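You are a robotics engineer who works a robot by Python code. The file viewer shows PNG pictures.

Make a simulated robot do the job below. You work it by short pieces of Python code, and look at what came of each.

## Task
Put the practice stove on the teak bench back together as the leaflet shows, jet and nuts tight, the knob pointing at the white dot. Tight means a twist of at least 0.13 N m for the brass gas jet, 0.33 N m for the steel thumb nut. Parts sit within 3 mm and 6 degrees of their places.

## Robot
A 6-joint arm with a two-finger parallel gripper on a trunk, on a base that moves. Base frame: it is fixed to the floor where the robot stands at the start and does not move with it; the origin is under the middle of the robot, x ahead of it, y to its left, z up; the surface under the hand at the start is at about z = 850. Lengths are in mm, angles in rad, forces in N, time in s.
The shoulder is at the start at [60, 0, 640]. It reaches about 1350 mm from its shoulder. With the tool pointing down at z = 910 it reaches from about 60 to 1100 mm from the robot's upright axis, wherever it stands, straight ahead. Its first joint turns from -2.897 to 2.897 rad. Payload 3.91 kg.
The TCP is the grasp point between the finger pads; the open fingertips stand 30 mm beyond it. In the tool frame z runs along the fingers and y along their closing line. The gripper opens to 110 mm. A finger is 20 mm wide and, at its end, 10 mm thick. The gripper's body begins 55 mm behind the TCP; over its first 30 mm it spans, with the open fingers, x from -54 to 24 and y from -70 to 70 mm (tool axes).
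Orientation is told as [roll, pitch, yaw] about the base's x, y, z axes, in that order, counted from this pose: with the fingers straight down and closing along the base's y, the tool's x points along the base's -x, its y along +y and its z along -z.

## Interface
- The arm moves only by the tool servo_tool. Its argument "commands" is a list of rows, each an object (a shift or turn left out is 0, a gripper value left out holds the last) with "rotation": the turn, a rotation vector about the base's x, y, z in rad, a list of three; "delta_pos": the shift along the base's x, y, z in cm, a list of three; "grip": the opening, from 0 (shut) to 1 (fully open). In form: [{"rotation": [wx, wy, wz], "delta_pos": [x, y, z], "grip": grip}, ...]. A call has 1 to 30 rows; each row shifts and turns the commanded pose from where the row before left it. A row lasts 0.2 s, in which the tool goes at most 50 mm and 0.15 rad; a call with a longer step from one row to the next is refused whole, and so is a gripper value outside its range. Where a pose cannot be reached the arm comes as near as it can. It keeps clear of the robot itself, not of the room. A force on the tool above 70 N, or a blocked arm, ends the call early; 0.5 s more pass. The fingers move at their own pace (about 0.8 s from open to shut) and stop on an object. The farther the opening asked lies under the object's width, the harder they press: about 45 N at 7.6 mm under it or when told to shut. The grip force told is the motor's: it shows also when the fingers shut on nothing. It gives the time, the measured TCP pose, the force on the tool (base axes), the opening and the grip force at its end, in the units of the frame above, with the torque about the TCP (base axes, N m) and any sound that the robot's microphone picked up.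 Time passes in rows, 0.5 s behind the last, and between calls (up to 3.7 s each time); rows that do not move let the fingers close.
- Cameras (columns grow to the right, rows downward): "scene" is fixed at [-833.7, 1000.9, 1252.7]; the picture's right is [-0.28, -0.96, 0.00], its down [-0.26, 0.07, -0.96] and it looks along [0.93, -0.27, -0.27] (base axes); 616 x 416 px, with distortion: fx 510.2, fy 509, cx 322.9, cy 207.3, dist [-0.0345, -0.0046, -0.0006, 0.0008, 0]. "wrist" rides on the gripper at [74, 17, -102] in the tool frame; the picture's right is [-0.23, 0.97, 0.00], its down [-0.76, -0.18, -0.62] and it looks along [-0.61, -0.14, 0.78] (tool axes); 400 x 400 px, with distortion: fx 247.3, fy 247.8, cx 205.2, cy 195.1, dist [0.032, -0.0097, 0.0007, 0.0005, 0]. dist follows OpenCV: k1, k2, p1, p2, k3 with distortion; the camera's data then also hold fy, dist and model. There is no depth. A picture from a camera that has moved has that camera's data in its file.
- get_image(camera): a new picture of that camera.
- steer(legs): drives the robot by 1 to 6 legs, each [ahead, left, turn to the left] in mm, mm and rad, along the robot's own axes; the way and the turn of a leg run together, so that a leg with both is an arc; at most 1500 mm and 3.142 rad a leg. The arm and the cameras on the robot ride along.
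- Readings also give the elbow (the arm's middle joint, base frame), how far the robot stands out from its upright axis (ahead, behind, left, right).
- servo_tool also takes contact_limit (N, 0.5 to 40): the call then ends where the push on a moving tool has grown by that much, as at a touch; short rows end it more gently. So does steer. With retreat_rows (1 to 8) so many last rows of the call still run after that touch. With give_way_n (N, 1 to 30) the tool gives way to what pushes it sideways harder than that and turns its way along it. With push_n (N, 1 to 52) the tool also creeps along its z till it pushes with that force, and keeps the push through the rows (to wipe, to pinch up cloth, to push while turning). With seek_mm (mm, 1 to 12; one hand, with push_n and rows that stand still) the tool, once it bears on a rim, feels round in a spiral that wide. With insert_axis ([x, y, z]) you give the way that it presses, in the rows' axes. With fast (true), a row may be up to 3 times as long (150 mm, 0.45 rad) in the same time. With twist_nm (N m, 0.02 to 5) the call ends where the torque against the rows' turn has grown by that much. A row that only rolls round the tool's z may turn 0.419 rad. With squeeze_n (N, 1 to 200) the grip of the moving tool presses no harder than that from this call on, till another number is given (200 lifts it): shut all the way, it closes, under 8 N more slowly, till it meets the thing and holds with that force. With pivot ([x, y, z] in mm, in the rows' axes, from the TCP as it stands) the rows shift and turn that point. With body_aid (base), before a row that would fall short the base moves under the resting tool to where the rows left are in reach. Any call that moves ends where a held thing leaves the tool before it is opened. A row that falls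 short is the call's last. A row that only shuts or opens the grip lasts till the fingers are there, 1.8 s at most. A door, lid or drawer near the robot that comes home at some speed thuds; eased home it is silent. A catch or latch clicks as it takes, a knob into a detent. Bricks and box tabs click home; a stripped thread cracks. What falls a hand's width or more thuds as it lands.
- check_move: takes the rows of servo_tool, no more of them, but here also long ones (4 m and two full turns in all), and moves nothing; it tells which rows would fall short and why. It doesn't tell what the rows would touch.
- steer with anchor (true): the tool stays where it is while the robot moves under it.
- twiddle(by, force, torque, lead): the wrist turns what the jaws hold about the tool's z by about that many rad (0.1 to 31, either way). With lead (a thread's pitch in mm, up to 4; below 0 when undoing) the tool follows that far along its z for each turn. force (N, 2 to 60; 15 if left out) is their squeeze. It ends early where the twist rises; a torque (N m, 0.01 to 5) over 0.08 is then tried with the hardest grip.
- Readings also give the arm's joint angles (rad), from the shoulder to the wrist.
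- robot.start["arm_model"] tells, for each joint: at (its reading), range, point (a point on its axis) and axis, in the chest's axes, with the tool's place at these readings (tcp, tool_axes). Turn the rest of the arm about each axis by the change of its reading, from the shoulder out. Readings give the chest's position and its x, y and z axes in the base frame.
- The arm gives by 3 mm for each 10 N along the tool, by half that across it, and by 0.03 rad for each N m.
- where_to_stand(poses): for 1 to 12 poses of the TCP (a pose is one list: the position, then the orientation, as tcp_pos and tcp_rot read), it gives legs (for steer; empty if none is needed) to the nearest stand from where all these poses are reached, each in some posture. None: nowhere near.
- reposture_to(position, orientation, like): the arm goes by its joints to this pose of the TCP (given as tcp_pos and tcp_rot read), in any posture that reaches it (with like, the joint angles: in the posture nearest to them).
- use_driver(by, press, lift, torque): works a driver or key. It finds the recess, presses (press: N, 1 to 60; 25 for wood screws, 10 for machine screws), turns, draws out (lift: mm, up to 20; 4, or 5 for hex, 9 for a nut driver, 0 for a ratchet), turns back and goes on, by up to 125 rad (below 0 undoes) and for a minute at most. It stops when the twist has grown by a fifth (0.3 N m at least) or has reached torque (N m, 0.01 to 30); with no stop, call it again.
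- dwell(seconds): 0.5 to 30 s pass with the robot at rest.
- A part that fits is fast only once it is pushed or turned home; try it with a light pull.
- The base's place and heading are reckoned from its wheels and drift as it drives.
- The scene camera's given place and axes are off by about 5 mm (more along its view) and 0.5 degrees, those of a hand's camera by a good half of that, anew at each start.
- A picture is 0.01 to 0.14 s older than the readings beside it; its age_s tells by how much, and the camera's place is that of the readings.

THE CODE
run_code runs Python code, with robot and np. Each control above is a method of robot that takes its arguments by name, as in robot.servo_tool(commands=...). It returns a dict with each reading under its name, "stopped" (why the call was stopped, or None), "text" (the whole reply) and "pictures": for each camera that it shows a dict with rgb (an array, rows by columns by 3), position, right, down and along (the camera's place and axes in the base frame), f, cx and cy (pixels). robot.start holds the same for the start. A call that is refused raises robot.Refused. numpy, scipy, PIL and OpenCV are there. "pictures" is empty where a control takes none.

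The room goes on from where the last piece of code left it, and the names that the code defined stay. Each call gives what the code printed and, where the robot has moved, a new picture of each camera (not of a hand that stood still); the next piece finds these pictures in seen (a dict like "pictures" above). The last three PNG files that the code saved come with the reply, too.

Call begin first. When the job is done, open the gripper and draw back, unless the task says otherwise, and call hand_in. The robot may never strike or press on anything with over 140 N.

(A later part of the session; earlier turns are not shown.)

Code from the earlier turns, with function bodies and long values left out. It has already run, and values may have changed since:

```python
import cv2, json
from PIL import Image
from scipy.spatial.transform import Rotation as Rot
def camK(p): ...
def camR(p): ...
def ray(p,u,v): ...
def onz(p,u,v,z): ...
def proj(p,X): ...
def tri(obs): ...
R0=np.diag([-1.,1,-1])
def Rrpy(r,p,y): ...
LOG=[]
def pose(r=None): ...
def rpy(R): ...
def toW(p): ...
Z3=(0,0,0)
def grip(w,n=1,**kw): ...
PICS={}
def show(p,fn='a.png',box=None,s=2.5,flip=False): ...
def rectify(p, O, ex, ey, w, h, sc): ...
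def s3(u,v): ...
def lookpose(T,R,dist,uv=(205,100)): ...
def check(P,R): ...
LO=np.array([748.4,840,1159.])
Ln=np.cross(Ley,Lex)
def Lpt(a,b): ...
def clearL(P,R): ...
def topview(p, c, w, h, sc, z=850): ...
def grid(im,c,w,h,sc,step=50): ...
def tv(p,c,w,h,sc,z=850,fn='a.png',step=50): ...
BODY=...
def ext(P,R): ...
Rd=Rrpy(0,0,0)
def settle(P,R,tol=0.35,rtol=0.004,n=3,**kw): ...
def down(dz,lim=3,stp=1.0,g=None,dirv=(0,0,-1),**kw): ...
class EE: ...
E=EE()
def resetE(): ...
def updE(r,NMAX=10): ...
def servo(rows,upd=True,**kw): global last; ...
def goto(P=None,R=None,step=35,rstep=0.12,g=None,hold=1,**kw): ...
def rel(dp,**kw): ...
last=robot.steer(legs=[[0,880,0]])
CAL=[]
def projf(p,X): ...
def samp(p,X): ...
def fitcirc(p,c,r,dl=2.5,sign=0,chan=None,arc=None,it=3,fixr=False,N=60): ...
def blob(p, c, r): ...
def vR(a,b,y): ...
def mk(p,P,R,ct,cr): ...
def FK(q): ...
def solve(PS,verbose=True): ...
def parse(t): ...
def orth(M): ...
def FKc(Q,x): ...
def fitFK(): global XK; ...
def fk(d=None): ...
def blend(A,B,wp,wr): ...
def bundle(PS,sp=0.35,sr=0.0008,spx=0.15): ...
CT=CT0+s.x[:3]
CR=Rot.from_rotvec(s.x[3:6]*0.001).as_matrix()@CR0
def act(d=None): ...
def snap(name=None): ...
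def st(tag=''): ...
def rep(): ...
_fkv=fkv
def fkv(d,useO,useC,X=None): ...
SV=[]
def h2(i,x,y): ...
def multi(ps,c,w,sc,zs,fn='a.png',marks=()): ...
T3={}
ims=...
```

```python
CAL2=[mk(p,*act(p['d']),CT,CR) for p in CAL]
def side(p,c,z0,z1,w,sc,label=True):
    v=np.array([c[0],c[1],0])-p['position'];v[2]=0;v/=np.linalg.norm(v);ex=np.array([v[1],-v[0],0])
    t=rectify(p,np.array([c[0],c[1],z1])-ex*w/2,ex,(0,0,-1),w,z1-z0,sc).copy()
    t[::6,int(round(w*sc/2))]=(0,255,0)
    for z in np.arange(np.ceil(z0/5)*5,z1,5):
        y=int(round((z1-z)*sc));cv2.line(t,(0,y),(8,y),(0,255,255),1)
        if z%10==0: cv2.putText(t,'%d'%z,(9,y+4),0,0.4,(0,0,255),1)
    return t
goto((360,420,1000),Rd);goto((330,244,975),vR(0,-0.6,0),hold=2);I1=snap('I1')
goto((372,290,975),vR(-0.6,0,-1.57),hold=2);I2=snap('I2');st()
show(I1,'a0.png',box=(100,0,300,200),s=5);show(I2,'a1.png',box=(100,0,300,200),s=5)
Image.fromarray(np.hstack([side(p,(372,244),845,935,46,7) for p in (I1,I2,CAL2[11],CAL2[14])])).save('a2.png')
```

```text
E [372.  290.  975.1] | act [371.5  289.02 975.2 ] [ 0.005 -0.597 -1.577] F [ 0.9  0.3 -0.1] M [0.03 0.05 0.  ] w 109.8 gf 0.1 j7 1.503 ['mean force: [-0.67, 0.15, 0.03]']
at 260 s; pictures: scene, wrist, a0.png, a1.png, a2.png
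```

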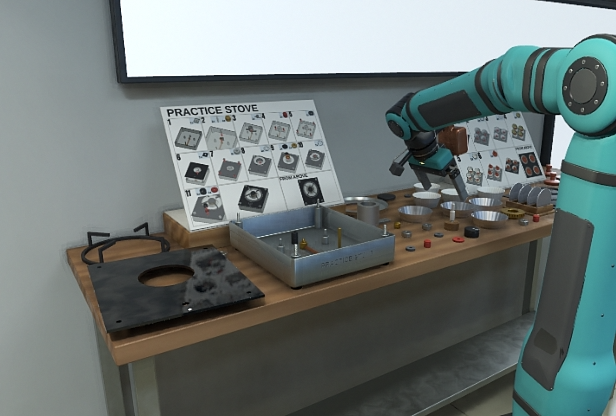

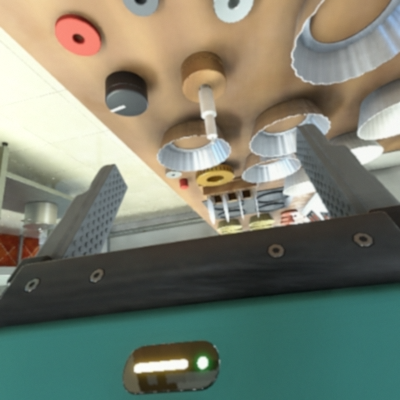

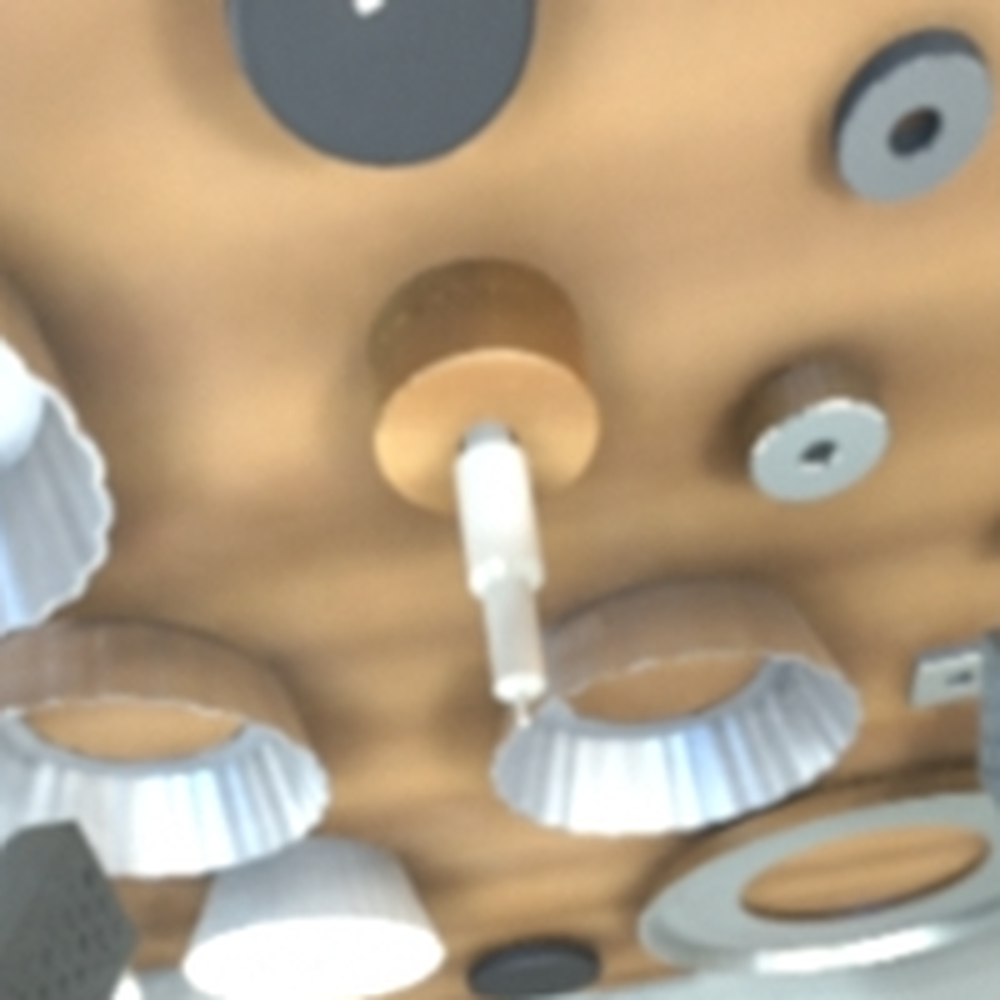

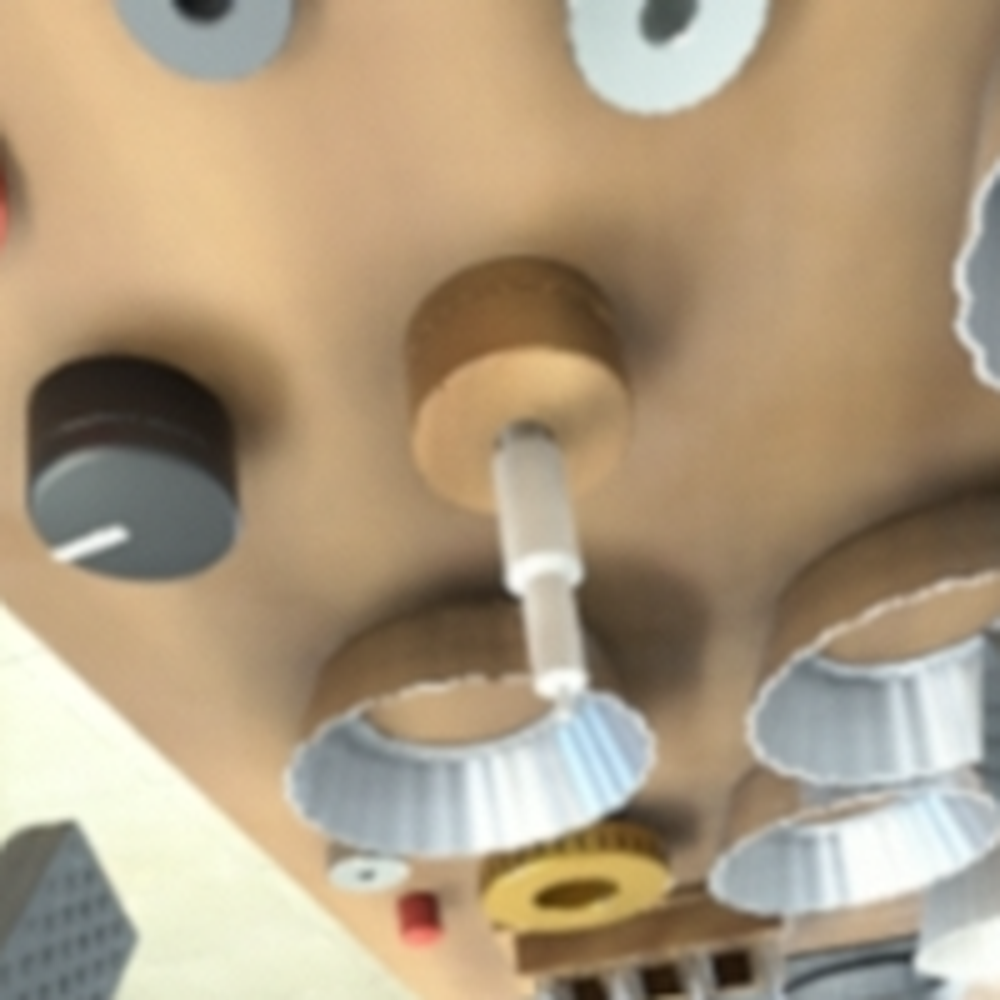

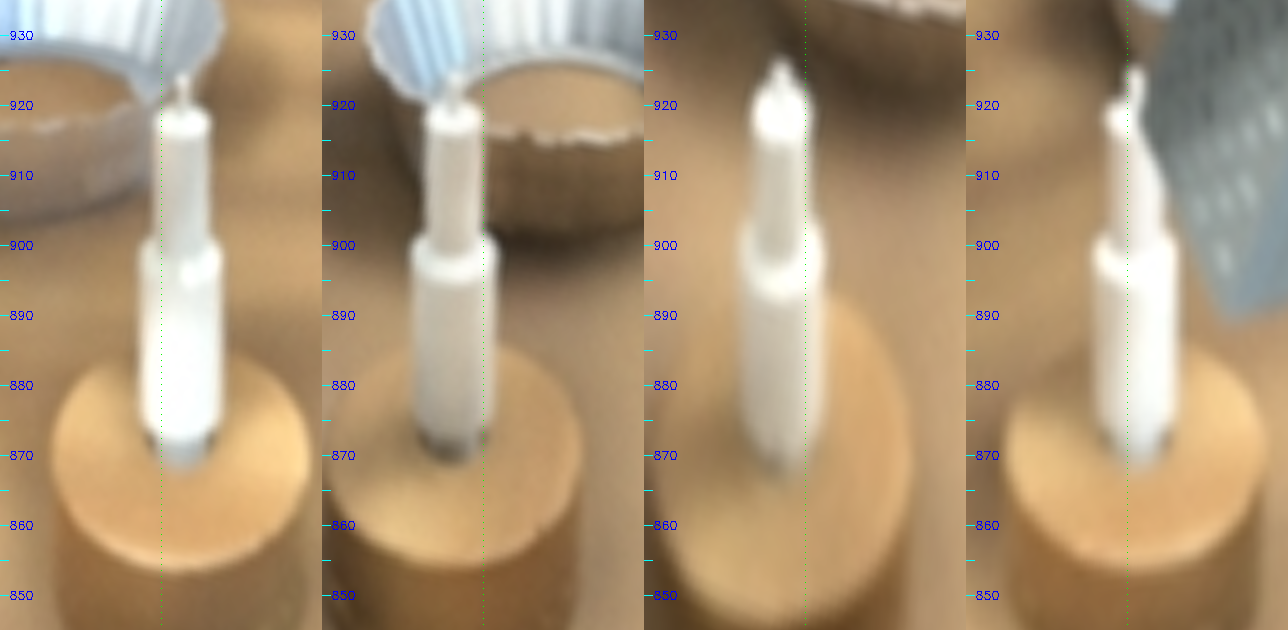

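```python
def sidept(p,c,z1,w,sc,x,y):
    v=np.array([c[0],c[1],0])-p['position'];v[2]=0;v/=np.linalg.norm(v);ex=np.array([v[1],-v[0],0])
    X=np.array([c[0],c[1],z1-y/sc])+ex*(x/sc-w/2);return (p,*projf(p,X))
ps=(I1,I2,CAL2[11],CAL2[14])
for n,o in dict(top=[(182,121),(454,118),(781,112)],sh=[(181,260),(455,258),(783,255),(1136,256)],base=[(181,455),(455,452),(784,455),(1137,455)]).items():
    X,e=tri([sidept(p,(372,244),935,46,7,x-322*i,y) for i,(p,(x,y)) in enumerate(zip(ps,o))]);print(n,X.round(1),e)
goto((400,330,990),Rd);goto((452,352,955),Rd,hold=2);J1=snap('J1')
goto((420,352,940),vR(0,-0.5,0),hold=2);J2=snap('J2')
Image.fromarray(np.vstack([np.hstack([side(p,(455,352),845,880,35,10) for p in (J1,J2,CAL2[5],CAL2[11])]),multi((J1,J2,CAL2[5],CAL2[11]),(455,352),35,10,[864],None)])).save('a.png')
```

```text
top [375.5 240.4 915.7] [array([-0.1,  0.4]), array([-0.5, -0.5]), array([0.2, 0.1])]
sh [375.2 240.4 895.2] [array([-0.4, -0. ]), array([-0.7, -0.6]), array([0.2, 0.3]), array([0.4, 0.3])]
base [375.1 240.4 866.6] [array([-0.4, -0.3]), array([-0.9, -0.9]), array([0.3, 0.5]), array([0.5, 0.5])]
at 266 s; pictures: scene, wrist, a.png
```

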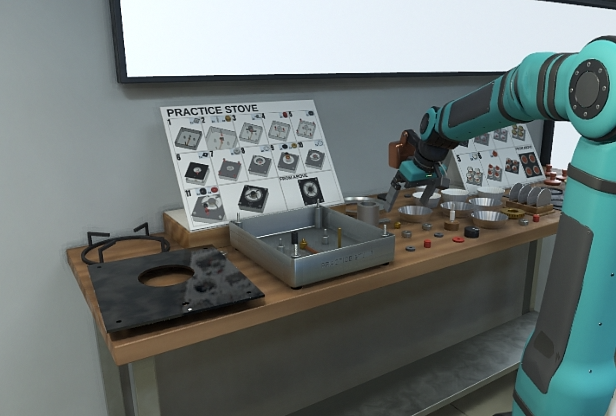

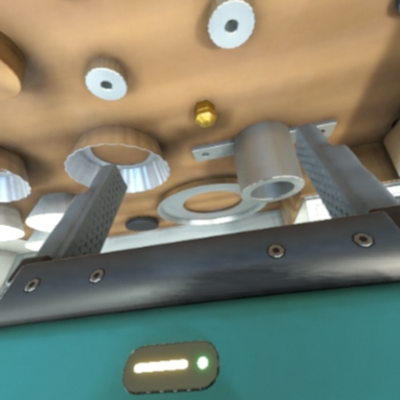

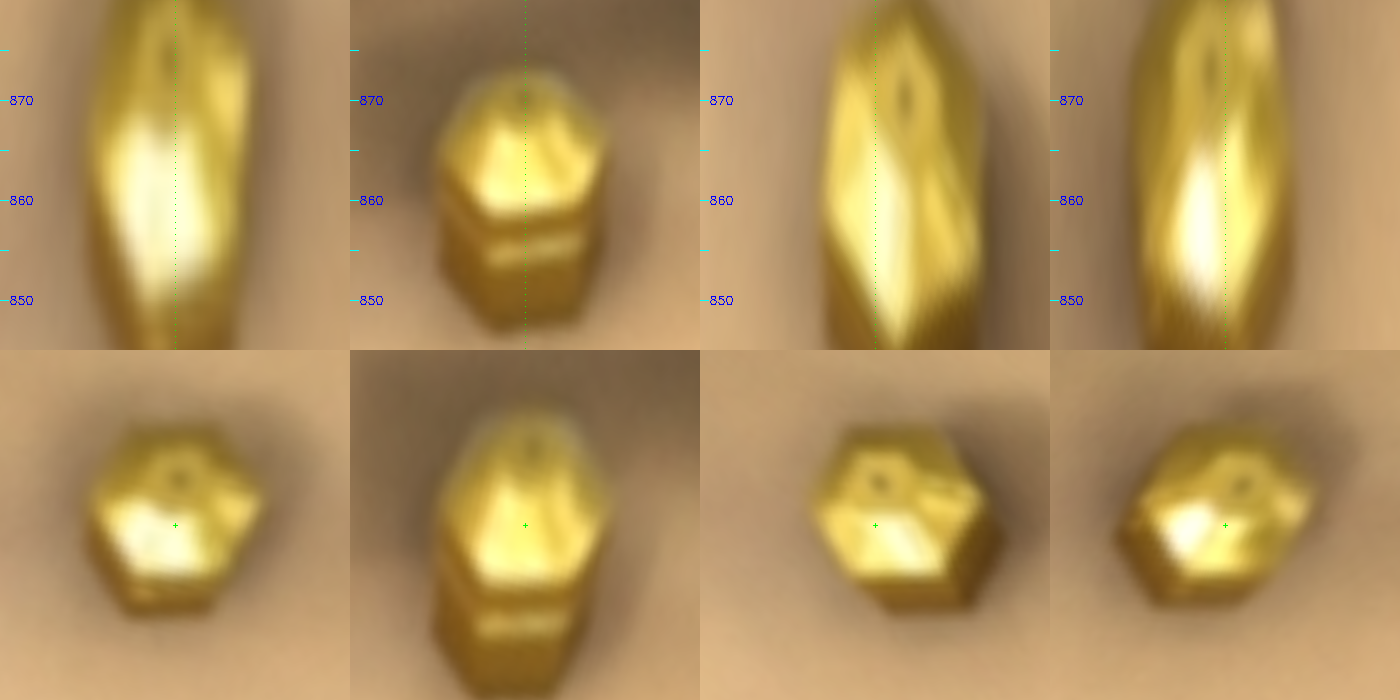

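```python
goto((400,400,1020),Rd)
CV={}
for n,(P,a,b,y) in dict(FR1=((290,535,1010),0,-0.35,0),FR2=((305,560,1010),-0.35,0,-1.57),FM=((290,645,1010),0,-0.35,0),FL1=((290,755,1010),0,-0.35,0),FL2=((305,730,1010),0.35,0,1.57),BL2=((545,735,1010),0.25,0,1.3),BL1=((530,755,1010),0,-0.35,0),BR1=((530,535,1010),0,-0.35,0),BR2=((545,555,1010),-0.25,0,-1.3)).items():
    R=vR(a,b,y);goto(P,R,rstep=0.14,hold=2);CV[n]=snap()
ims=[cv2.resize(c['rgb'][:200,60:340],None,fx=2,fy=2,interpolation=cv2.INTER_CUBIC) for c in CV.values()]
Image.fromarray(np.vstack([np.hstack(ims[i:i+3]) for i in range(0,9,3)])).save('a.png')
```

```text
at 291 s; pictures: scene, wrist, a.png
```

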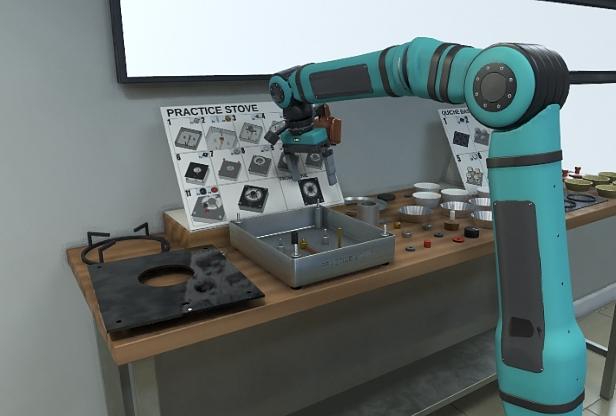

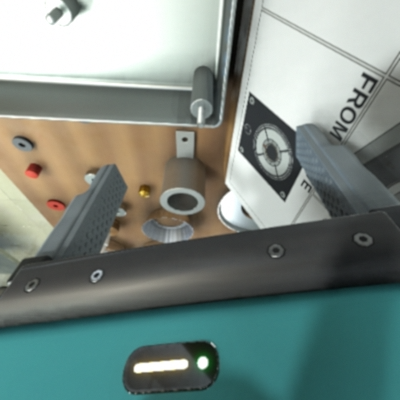

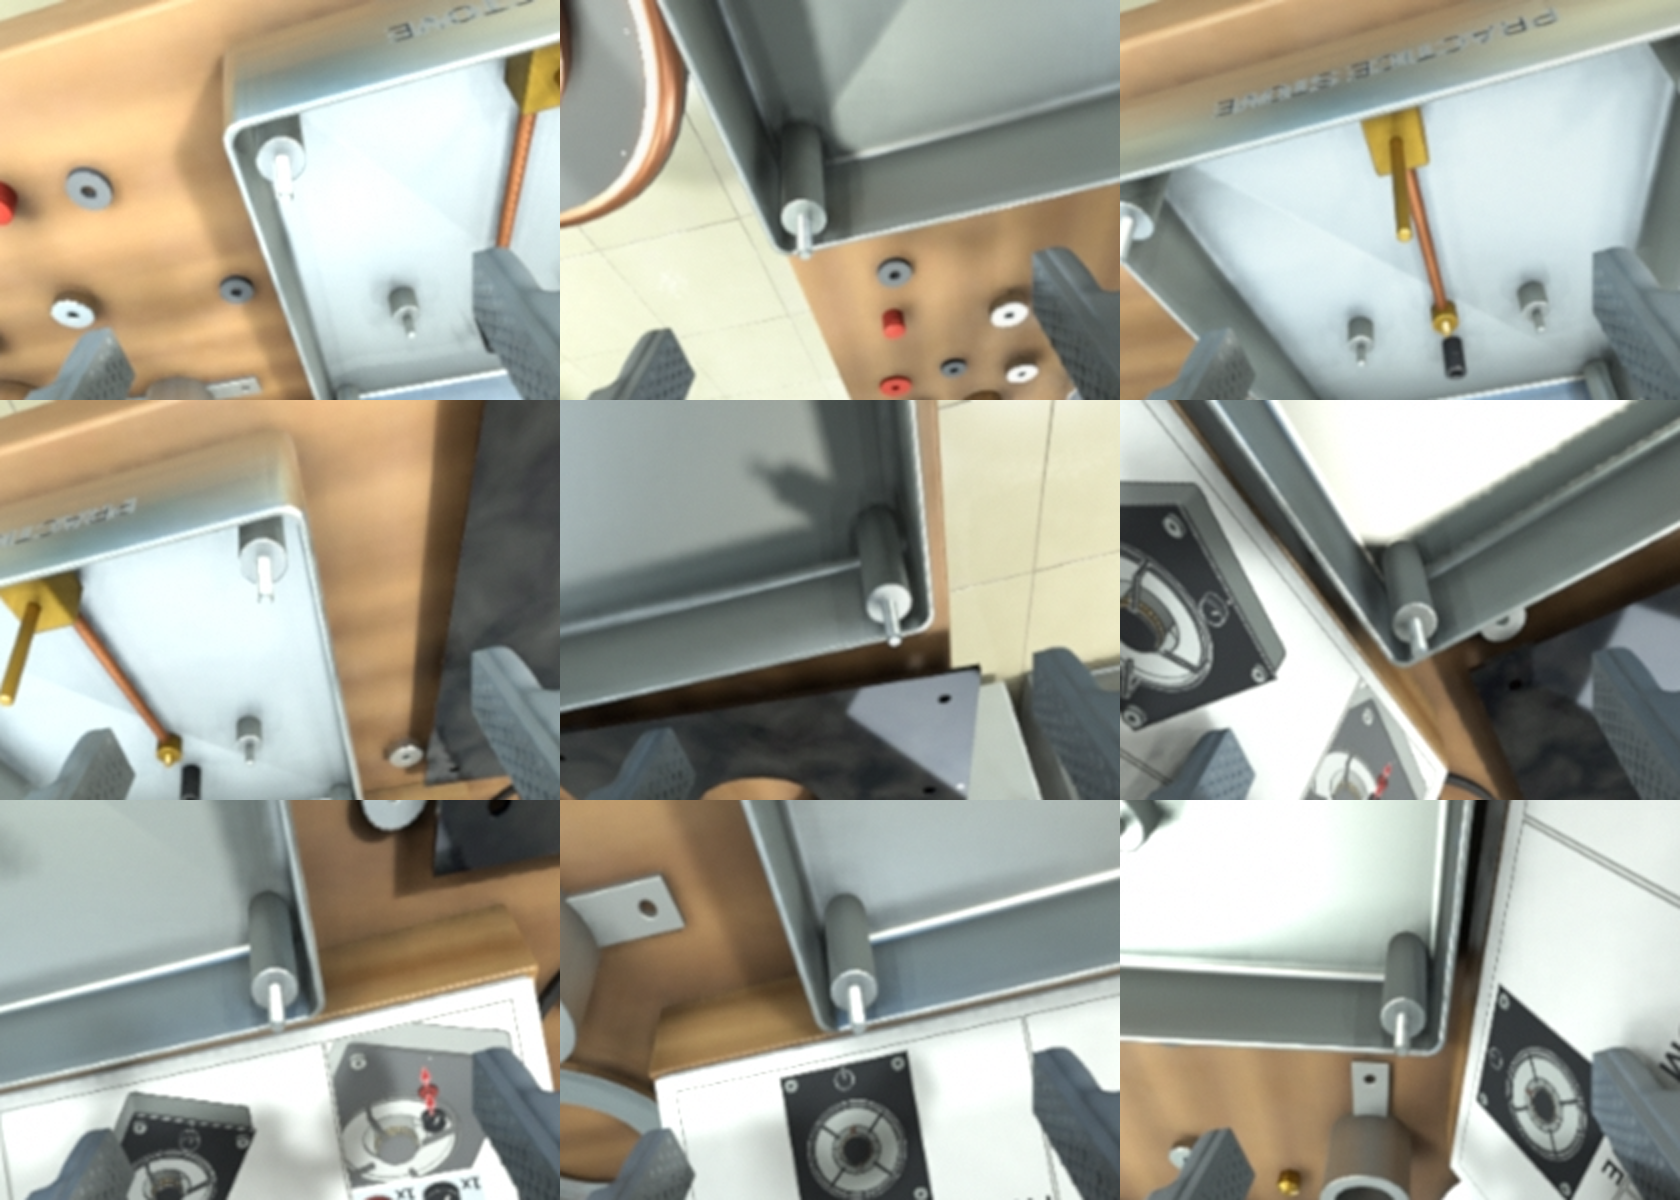

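```python
goto((450,600,1030),Rd)
CL=list(CV.values())
def h3(x,y):
    i=int(x//560)+3*int(y//400);return (CL[i],60+(x%560+.5)/2-.5,(y%400+.5)/2-.5)
for n,o in dict(FRp=[(281,159),(804,215)],FRt=[(286,196),(805,254)],FLp=[(262,561),(889,603)],FLt=[(265,599),(894,640)],BLp=[(1415,621),(274,987)],BLt=[(1421,655),(278,1026)],BRp=[(854,988),(1403,1015)],BRt=[(858,1026),(1402,1051)],
 spin=[(1404,234),(6,700)],wFR=[(230,131),(779,252)],wFL=[(300,511),(929,625)],wBL=[(1403,664),(322,1013)],wBR=[(823,1029),(1441,1051)],leafR=[(657,1080),(1452,1168)],leafL=[(1445,770),(532,977)]).items():
    X,e=tri([h3(*t) for t in o]);print(n,X.round(1),e);T3[n]=X
ims=[]
for k,vs in dict(FR=('FR1','FR2'),FL=('FL1','FL2'),BL=('BL1','BL2'),BR=('BR1','BR2')).items():
    ps=[CV[v] for v in vs];c=T3[k+'p']
    ims.append(np.vstack([multi(ps,c,24,8,[c[2]],None,(8,)),np.hstack([side(p,c,905,945,24,8) for p in ps])]))
Image.fromarray(np.hstack(ims)).save('a.png')
```

```text
FRp [288.6 538.3 913.6] [array([ 0.2, -0.3]), array([0.3, 0.2])]
FRt [288.1 538.5 935.6] [array([-0.1,  0.2]), array([-0.1, -0.1])]
FLp [286.5 752.1 914.7] [array([-0.1, -0.1]), array([-0.1,  0.1])]
FLt [287.  752.2 935.5] [array([0., 0.]), array([ 0., -0.])]
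BLp [539.3 752.5 915.3] [array([-0.1,  0.3]), array([-0.2, -0.2])]
BLt [539.7 752.8 937. ] [array([-0.,  0.]), array([-0., -0.])]
BRp [541.2 538.9 914. ] [array([-0.1,  0.2]), array([-0.1, -0.2])]
BRt [541.1 538.5 936. ] [array([-0.4,  0.7]), array([-0.4, -0.7])]
spin [299.7 644.7 941.9] [array([-0.1, -0.3]), array([0.1, 0.2])]
wFR [273.  524.2 915.4] [array([ 0.2, -0.5]), array([0.3, 0.3])]
wFL [272.3 768.7 914.1] [array([-0.9, -1. ]), array([-0.6,  0.8])]
wBL [553.8 767.9 916.7] [array([-0.4,  1.2]), array([-0.9, -1.1])]
wBR [558.  521.9 912.9] [array([-0.4,  0.7]), array([-0.4, -0.7])]
leafR [571.8 437.  906.6] [array([-0.6,  1.6]), array([-0.6, -1.3])]
leafL [571.4 855.2 904.8] [array([ 0., -0.]), array([0., 0.])]
at 294 s; pictures: scene, wrist, a.png
```

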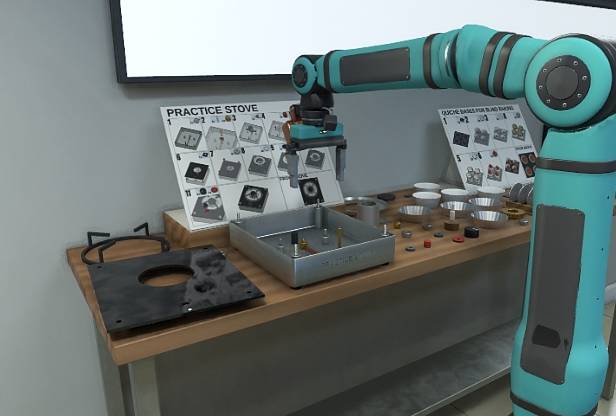

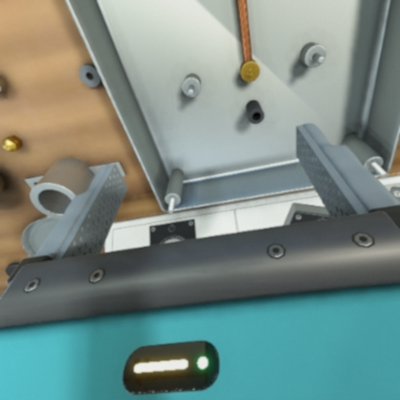

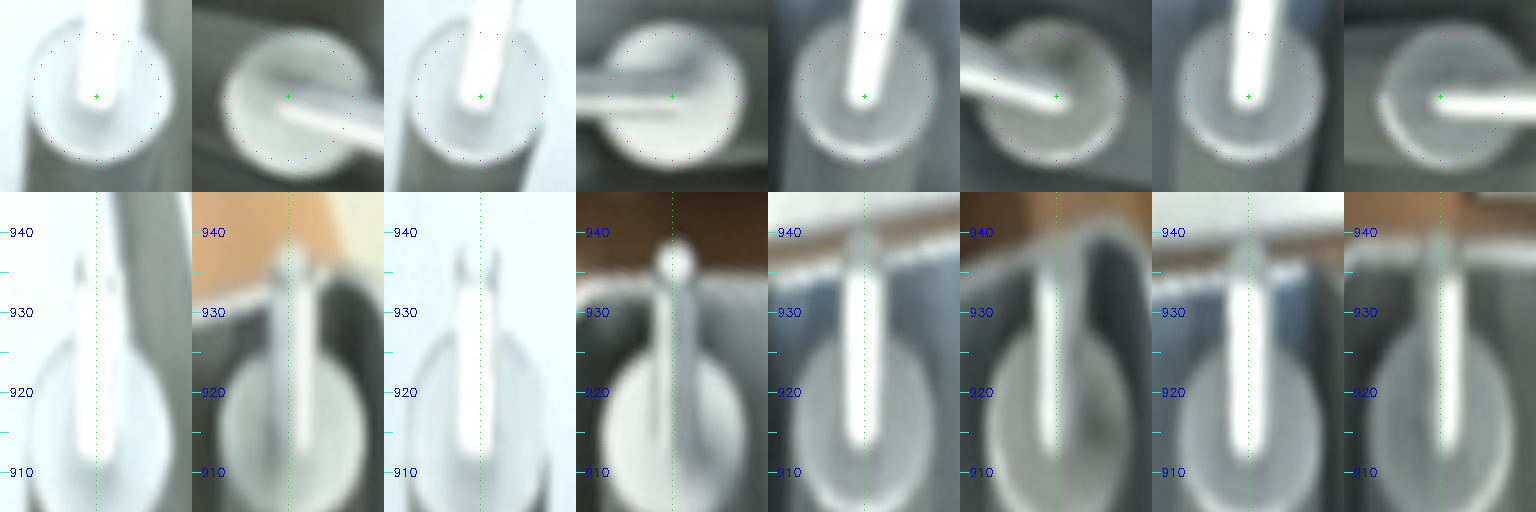

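```python
def Lr(name,a,b,x,y,oa,ob,sc):
    p=PICS[name];X=Lpt(a-oa+x/sc,b-ob+y/sc);return (p,*projf(p,X))
pts=[tri([Lr('L10',110,80,938,119,125,70,5),Lr('L11',220,80,323,108,125,70,5)]),
tri([Lr('L11',220,80,1238,127,125,70,5),Lr('L12',335,80,580,127,125,70,5)]),
tri([Lr('L21',220,172,308,90,125,70,5),Lr('L22',100,172,996,97,125,70,5)]),
tri([Lr('L20',335,172,555,607,125,70,5),Lr('L21',220,172,1224,614,125,70,5)]),
tri([Lr('L30',60,258,838,775,95,65,7),Lr('L30',60,258,838,775,95,65,7)[:1]+tuple(projf(PICS['L30'],Lpt(60-95+838/7,258-65+775/7)))]) if 0 else tri([Lr('L30',60,258,1135,526,95,65,7),Lr('L31',180,258,172,519,95,65,7)])]
for X,e in pts: print(X.round(1),e,((X-LO)@Ln).round(1),'d-pred',(X[0]-(571.5+0.547*(X[2]-905.5))).round(1))
for o in ([(781,1079),(1501,985)],[(906,1052),(1592,1058)]):
    print(tri([h3(*t) for t in o]))
```

```text
[ 716.6  673.6 1138.8] [array([0.1, 1.4]), array([ 0.1, -1.5])] 22.5 d-pred 17.5
[ 716.3  512.7 1138.1] [array([-0. , -0.3]), array([-0. ,  0.3])] 26.6 d-pred 17.5
[ 669.4  673.5 1062.8] [array([ 0. , -0.9]), array([0.1, 0.9])] 27.4 d-pred 11.8
[629.3 514.3 985.7] [array([ 0. , -1.4]), array([0.5, 1.3])] 29.7 d-pred 13.9
[603.1 717.8 939.9] [array([0.2, 1.1]), array([ 0.2, -1.2])] 25.5 d-pred 12.8
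(array([594.152, 507.63 , 879.253]), [array([ 15.1, -16.2]), array([ 3.8, 24.4])])
(array([600.523, 545.603, 920.08 ]), [array([-5.9, 23.5]), array([-18.3, -21.7])])
at 294 s; pictures: none, as the robot has not moved
```

```python
def hullpts(w):
    F=[[x,sg*(w/2+t),z] for x in(-10,10) for sg in(-1,1) for t,z in((10,30),(18,5),(18,-40))]
    return np.vstack([BODY,F,[[55*np.cos(a),55*np.sin(a),z] for a in np.arange(0,6.28,0.785) for z in(-150,-250)]])
def clear(P,R,w=40):
    X=np.array(P)+hullpts(w)@R.T
    m=(X[:,1]>425)&(X[:,1]<867)&(X[:,2]<1175)
    lf=((572+0.565*(X[m,2]-905.5)-X[m,0])*0.87).min() if m.any() else 999
    return dict(leaf=round(float(lf),1),wall=round(float(758-X[:,0].max()),1),bodyz=round(float(X[:len(BODY),2].min()),1))
def fine(P,R,tol=0.45,rtol=0.005,n=5,axes=(1,1,1),**kw):
    P=np.array(P,float)
    for i in range(n):
        Pa,Ra=act();dp=(P-Pa)*axes;w=Rot.from_matrix(R@Ra.T).as_rotvec()
        if np.linalg.norm(dp)<tol and np.linalg.norm(w)<rtol: break
        k=0.6 if np.linalg.norm(dp)<2.5 else 1.0
        servo([(dp*k,w*0.6,None),(Z3,Z3,None)],upd=False,**kw)
    return (act()[0]-P).round(2)
ps=(J1,J2,CAL2[5],CAL2[11])
X,e=tri([(p,*projf(p,np.array([455+17.5-(y-350)/10,352+17.5-(x-350*i)/10,864]))) for i,(p,(x,y)) in enumerate(zip(ps,[(178,479),(529,448),(879,484),(1243,485)]))]);print(X,e)
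JET=X.copy()
Rj=Rrpy(0,0,-0.48)
goto((JET[0],JET[1],1000),Rj,g=30);goto((JET[0],JET[1],900),Rj);print(fine((JET[0],JET[1],900),Rj))
down(18,lim=3);st()
p=snap('J3');show(p,'a0.png',box=(150,110,260,220),s=7);multi([p],JET,40,12,[863,JET[2]],'a1.png',(7.5,))
```

```text
[458.158 351.506 867.181] [array([-0.6,  0.1]), array([-0.9, -0.4]), array([-0.3,  1. ]), array([ 0.2, -0.5])]
[-0.89  0.33 -0.13]
 E [457.7 353.3 880.6] | act [457.66 352.17 881.5 ] [-0.003 -0.004 -0.484] F [-0.4  1.   0.2] M [-0.02 -0.03 -0.05] w 29.8 gf 0.0 j7 0.18 []
at 305 s; pictures: scene, wrist, a0.png, a1.png
```

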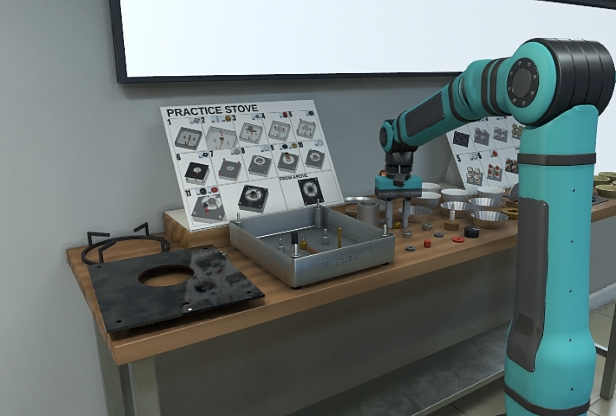

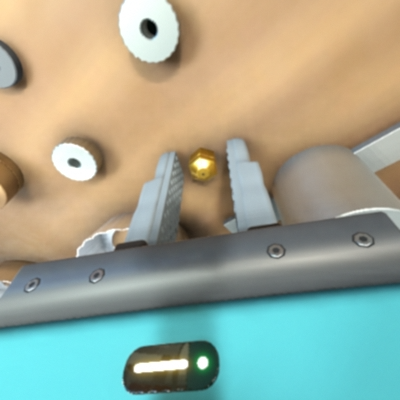

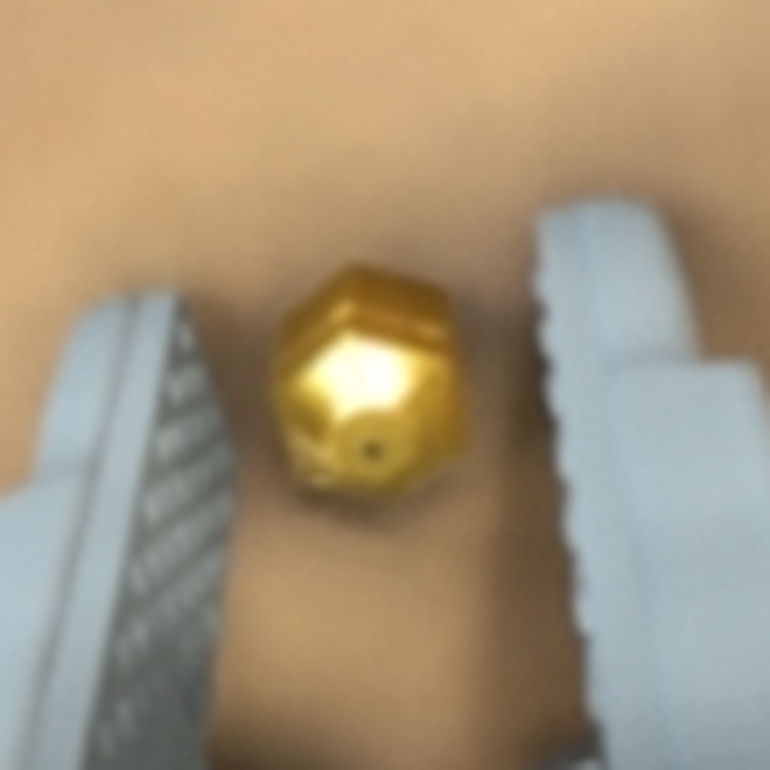

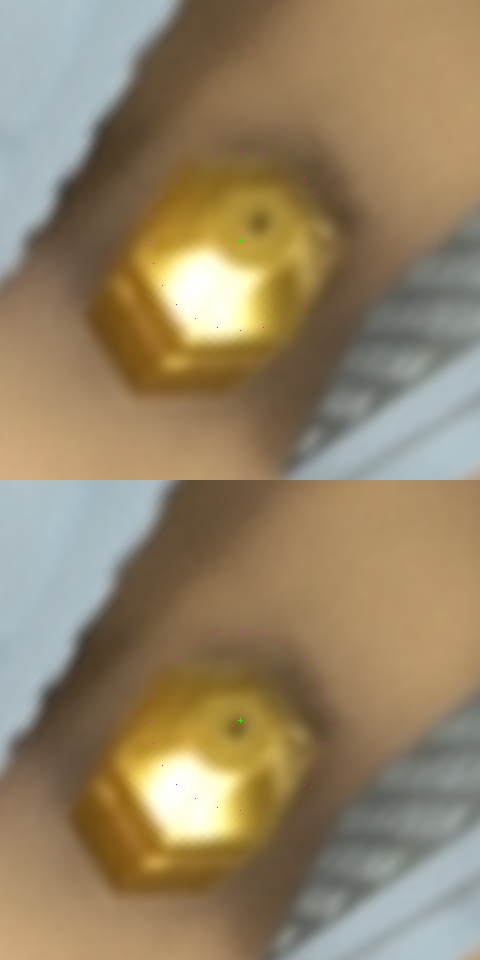

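```python
def toolpic(p): return mk(p,np.zeros(3),R0,CT,CR)   # picture in a frame with TCP at origin, tool pointing down, yaw 0
grip(0,squeeze_n=25);st();zg=act()[0][2]
rel((0,0,30),step=15);p=snap('J4');hz=867.2-zg;print(hz)
a=multi([toolpic(p)],(0,0),30,14,[hz],None,(7.5,))
JH=np.array([436.5,645.1,873.6])
goto((457,352,1000),Rj);goto((JH[0],JH[1],1000),Rd);goto((JH[0],JH[1],925),Rd);print(fine((JH[0],JH[1],925),Rd));st()
p=snap('J5');b=multi([p],JH,30,14,[873.6],None,(9,));c=multi([toolpic(p)],(0,0),30,14,[hz],None,(7.5,))
Image.fromarray(np.hstack([a,b,c])).save('a.png')
```

```text
E [457.7 353.3 880.6] | act [458.44 352.47 881.65] [-0.001 -0.002 -0.484] F [-0.7 -0.4  1.1] M [-0.03  0.02  0.  ] w 17.0 gf 21.8 j7 0.18 ['mean force: [0.09, 0.04, 0.11]']
-14.446529470661517
[ 0.66  0.1  -0.03]
 E [437.1 646.2 924.1] | act [437.16 645.2  924.97] [ 0.     0.001 -0.001] F [-0.1 -0.2 -0.2] M [-0.01 -0.03 -0.03] w 17.0 gf 21.5 j7 0.215 []
at 316 s; pictures: scene, wrist, a.png
```

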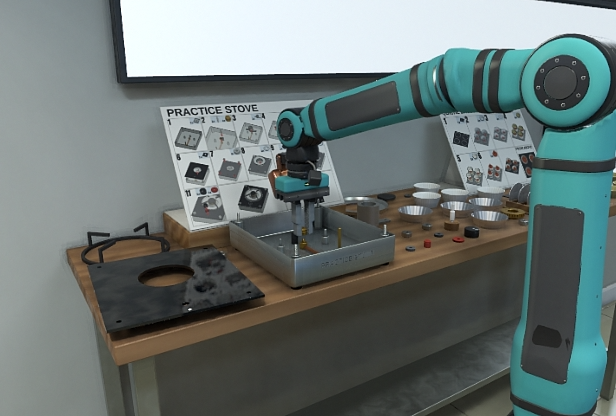

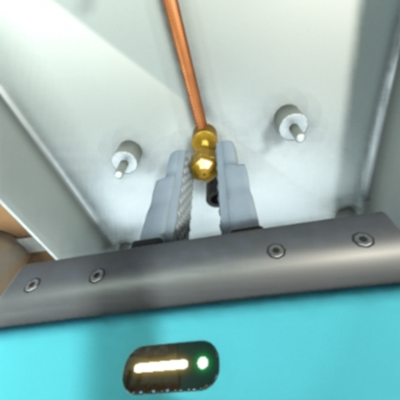

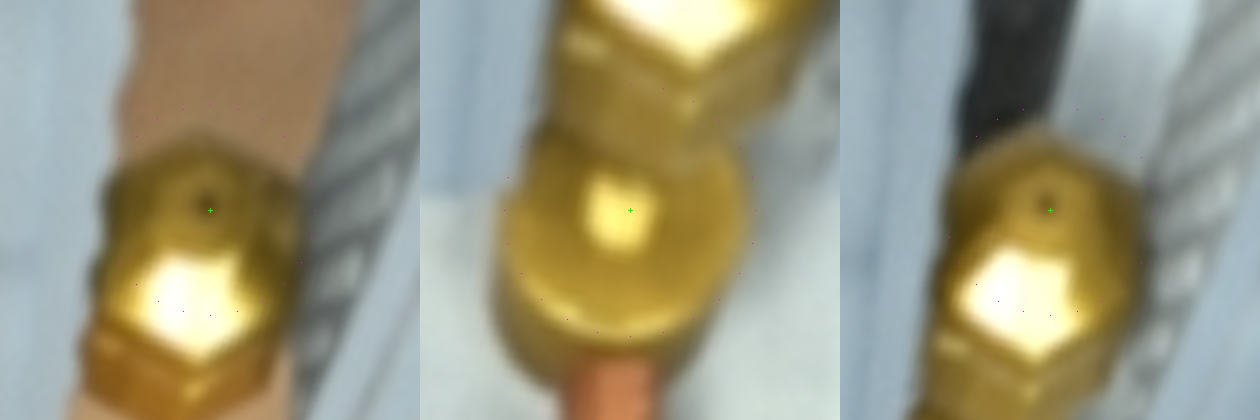

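```python
print(fine((436.0,645.1,917),Rd));st()
down(12,lim=3,stp=0.5);st()
p=snap('J6');show(p,box=(150,100,260,210),s=7)
```

```text
[-0.34  0.07 -0.14]
 E [436.  646.1 916.1] | act [435.66 645.17 916.86] [ 0.     0.002 -0.001] F [0.5 0.  0. ] M [-0.01  0.01  0.05] w 17.0 gf 21.4 j7 0.215 []
 E [436.  646.1 914.7] | act [436.5  645.36 915.32] [ 0.     0.001 -0.001] F [-0.6  0.2 -0.5] M [ 0.01 -0.06 -0.03] w 17.0 gf 22.0 j7 0.215 ["stopped in row 9: the force on the tool changed by as much as was asked; the commanded pose now lies on the row's line, as far along as the tool got"]
at 319 s; pictures: scene, wrist, a.png
```

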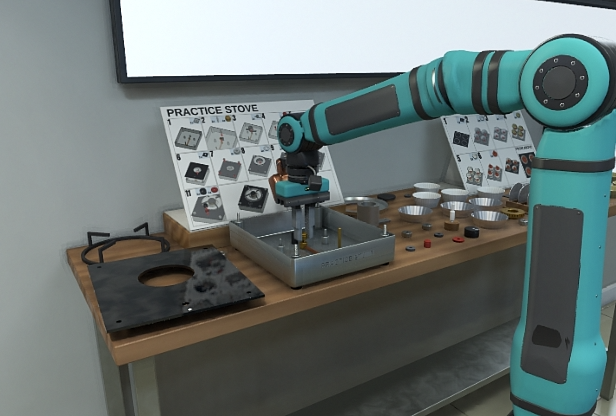

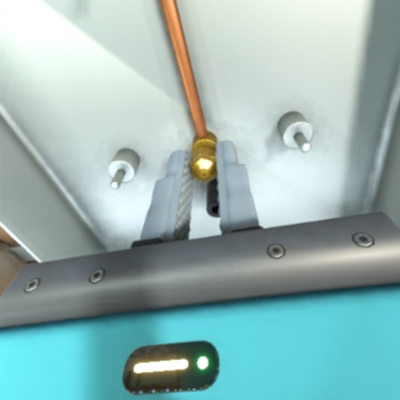

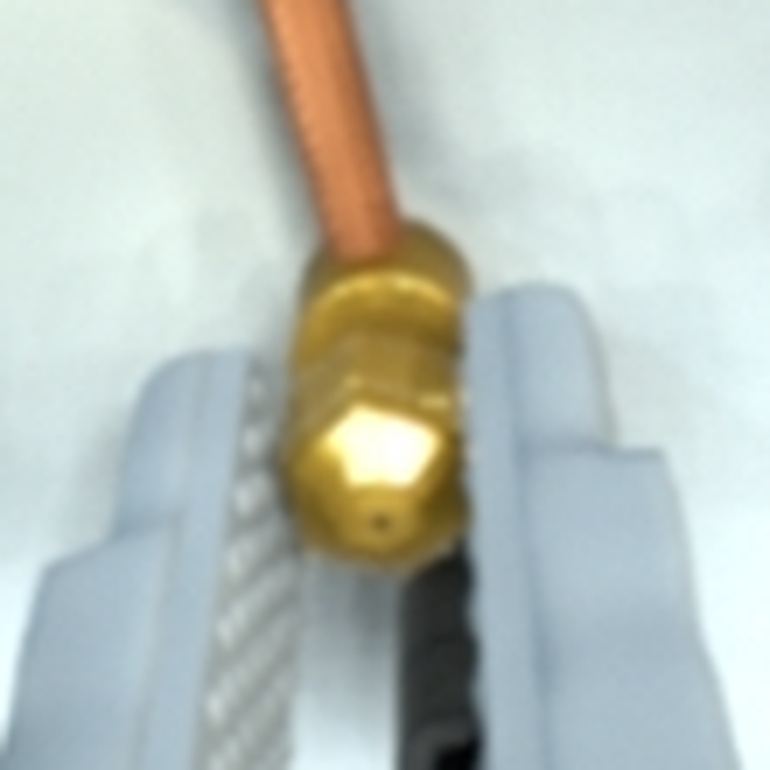

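```python
servo([(Z3,Z3,None)]*5,push_n=8,seek_mm=2.5);print(last['text']);st()
p=snap('J7');show(p,box=(150,100,260,210),s=7)
```

```text
clock: 323.2
tcp_pos: [207.1, 750.6, 910.2]
tcp_rot: [0.0, -0.008, 0.323]
force: [3.2, 0.3, 1.6]
mean force: [0.21, 1.67, 6.91]
moment: [0.05, -0.04, 0.02]
width: 17.0
gripper_force: 21.5
joint angles: [-0.176, -0.063, 0.0, 1.932, -0.002, 1.26, 0.216]
elbow: [-257.2, 470.5, 1231.6]
joints allow a turn about the tool's z of: [2.793, -3.142]
the tool went since the first touch: [-0.8, 0.1, -4.0]
robot x, y, heading: [-322.4, 451.6, 0.362]
stands out: [713.0, 305.0, 305.0, 305.0]
chest position: [-263.7, 469.0, 639.5]
chest axes: [[0.9354, 0.3536, -0.0029], [-0.3536, 0.9354, -0.0003], [0.0026, 0.0013, 1.0]]
stopped in row 5: it sank and bears again, or is held from two sides; the commanded pose is now the measured one
 E [435.3 645.6 910.2] | act [435.26 644.74 910.74] [ 0.001 -0.01  -0.002] F [ 3.1 -0.7  1.6] M [ 0.03 -0.05  0.02] w 17.0 gf 21.5 j7 0.216 ['mean force: [0.21, 1.67, 6.91]', 'the tool went since the first touch: [-0.8, 0.1, -4.0]', 'stopped in row 5: it sank and bears again, or is held from two sides; the commanded pose is now the measured one']
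at 323 s; pictures: scene, wrist, a.png
```

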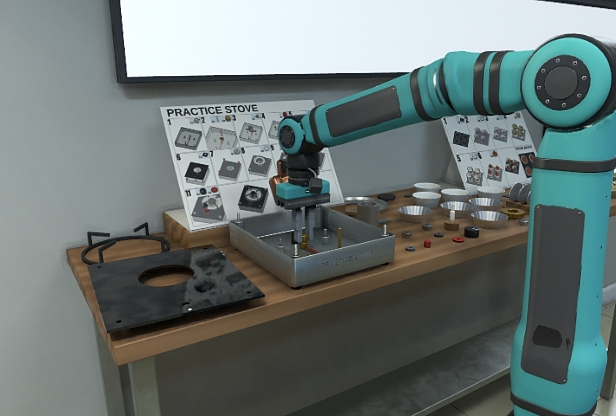

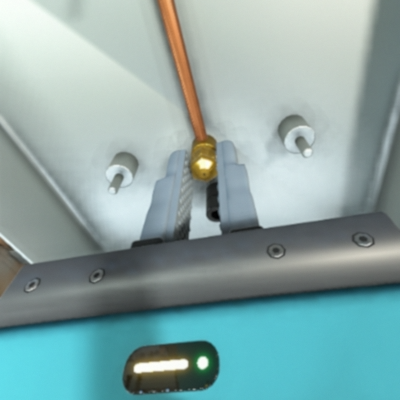

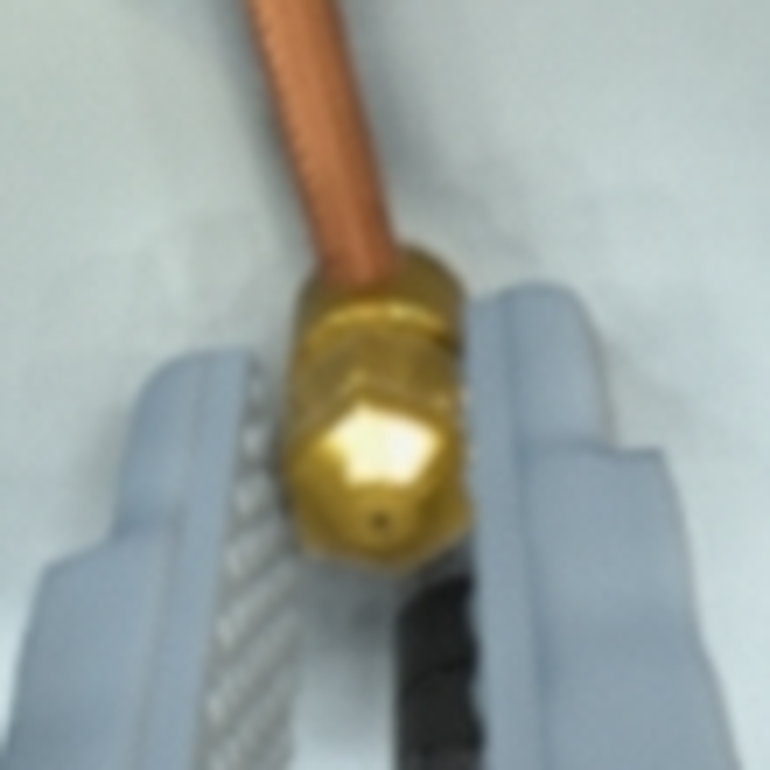

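```python
P,R=act();goto(E.P+[0.3,0,0],Rot.from_matrix(Rd@R.T).as_matrix()@E.R);st()
servo([(Z3,Z3,None)]*3,push_n=4);st()
for k in range(2):
    servo([(Z3,(0,0,-0.125),None)]*10,push_n=4);st()
```

```text
E [435.5 645.6 910.2] | act [435.27 644.95 910.72] [ 0.001  0.001 -0.001] F [ 1.1 -0.5  0.5] M [ 0.06 -0.1   0.03] w 17.0 gf 21.6 j7 0.215 []
 E [435.5 645.6 910.2] | act [435.54 645.01 910.14] [ 0.     0.002 -0.001] F [ 2.9 -0.9  5.4] M [ 0.06 -0.07  0.  ] w 17.0 gf 22.0 j7 0.215 ['mean force: [2.66, 0.36, 2.11]']
 E [435.6 646.  910. ] | act [435.46 645.49 910.08] [ 0.004  0.002 -1.246] F [2.7 1.3 5.2] M [-0.03 -0.04  0.02] w 17.0 gf 21.5 j7 1.459 []
 E [436.2 647.1 909.1] | act [436.07 645.71 909.71] [ 0.003  0.004 -2.5  ] F [4.1 3.  2.5] M [ 0.1  -0.15  0.  ] w 17.0 gf 21.2 j7 2.714 []
at 330 s; pictures: scene, wrist
```

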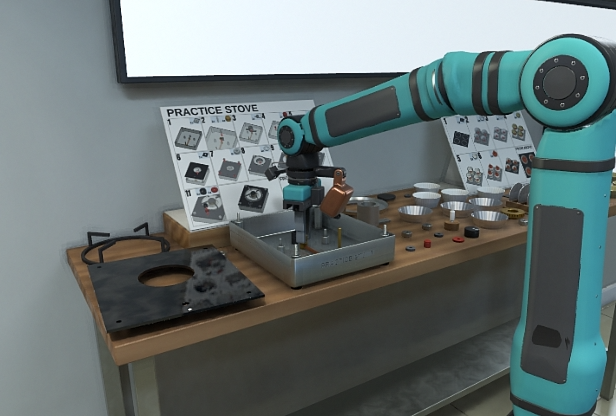

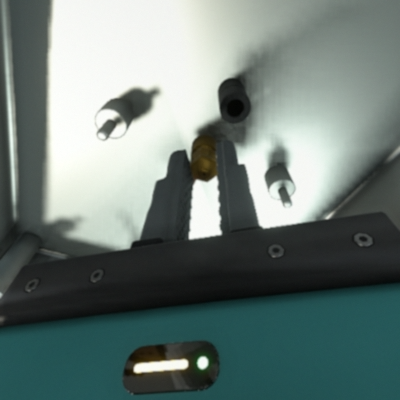

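```python
grip(26);st();pa=snap('J8')
goto(None,Rrpy(0,0,-1.25),rstep=0.2/1.4);pb=snap('J9')
goto(None,Rd,rstep=0.14);print(fine((436.4,645.3,909.7),Rd));st();pc=snap('J10')
multi([pa,pb,pc],JH,24,14,[895.5],'a.png',(7.5,))
```

```text
E [436.2 647.1 909.1] | act [435.76 645.67 909.91] [ 0.002  0.003 -2.502] F [-0.  -0.3  0.4] M [-0.02 -0.03  0.  ] w 26.2 gf 0.2 j7 2.716 ['mean force: [0.92, 0.58, 0.63]']
[ 0.34  0.09 -0.12]
 E [436.7 647.1 910.3] | act [436.74 645.39 909.58] [ 0.001 -0.001  0.003] F [ 0.1 -0.3 -0.4] M [-0.02 -0.03 -0.01] w 26.2 gf 0.0 j7 0.211 []
at 338 s; pictures: scene, wrist, a.png
```

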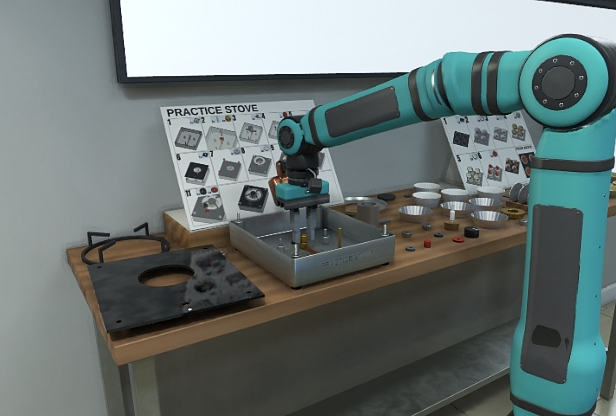

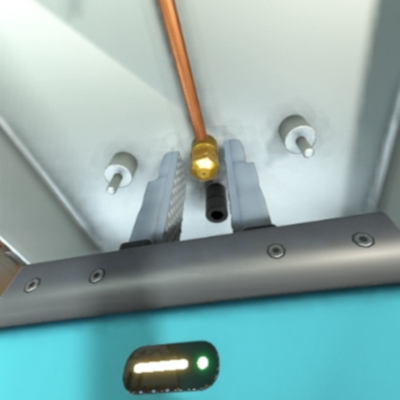

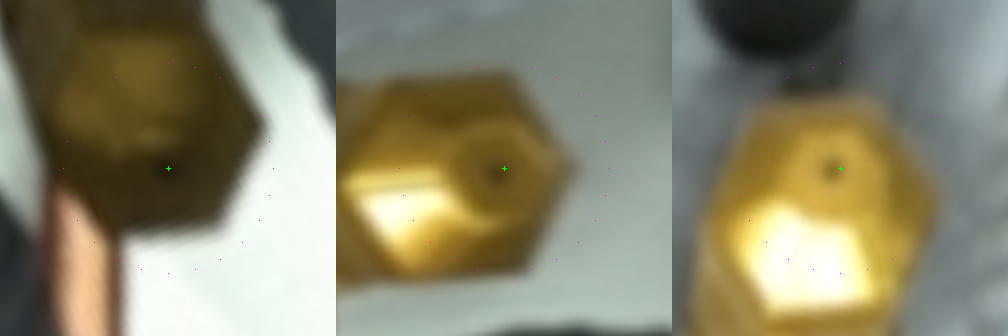

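```python
def tw(**kw):
    global last
    last=robot.twiddle(**kw);LOG.append(last['text']);resetE();st()
fine((436.4,645.6,909.8),Rd)
tw(by=12.6,force=15,torque=0.17,lead=1.0)
p=snap('J11');Image.fromarray(np.hstack([side(q,(436.4,645.6),865,905,30,14) for q in (pc,p)])).save('a.png')
```

```text
E [436.4 645.9 906.7] | act [436.36 645.11 907.04] [-0.01   0.003 -0.054] F [-0.3 -0.2  0.6] M [-0.03  0.    0.  ] w 27.8 gf 0.1 j7 0.274 ['mean force: [0.06, -0.43, -0.06]', 'fingers rolled: 12.601', 'strokes: 6']
at 385 s; pictures: scene, wrist, a.png
```

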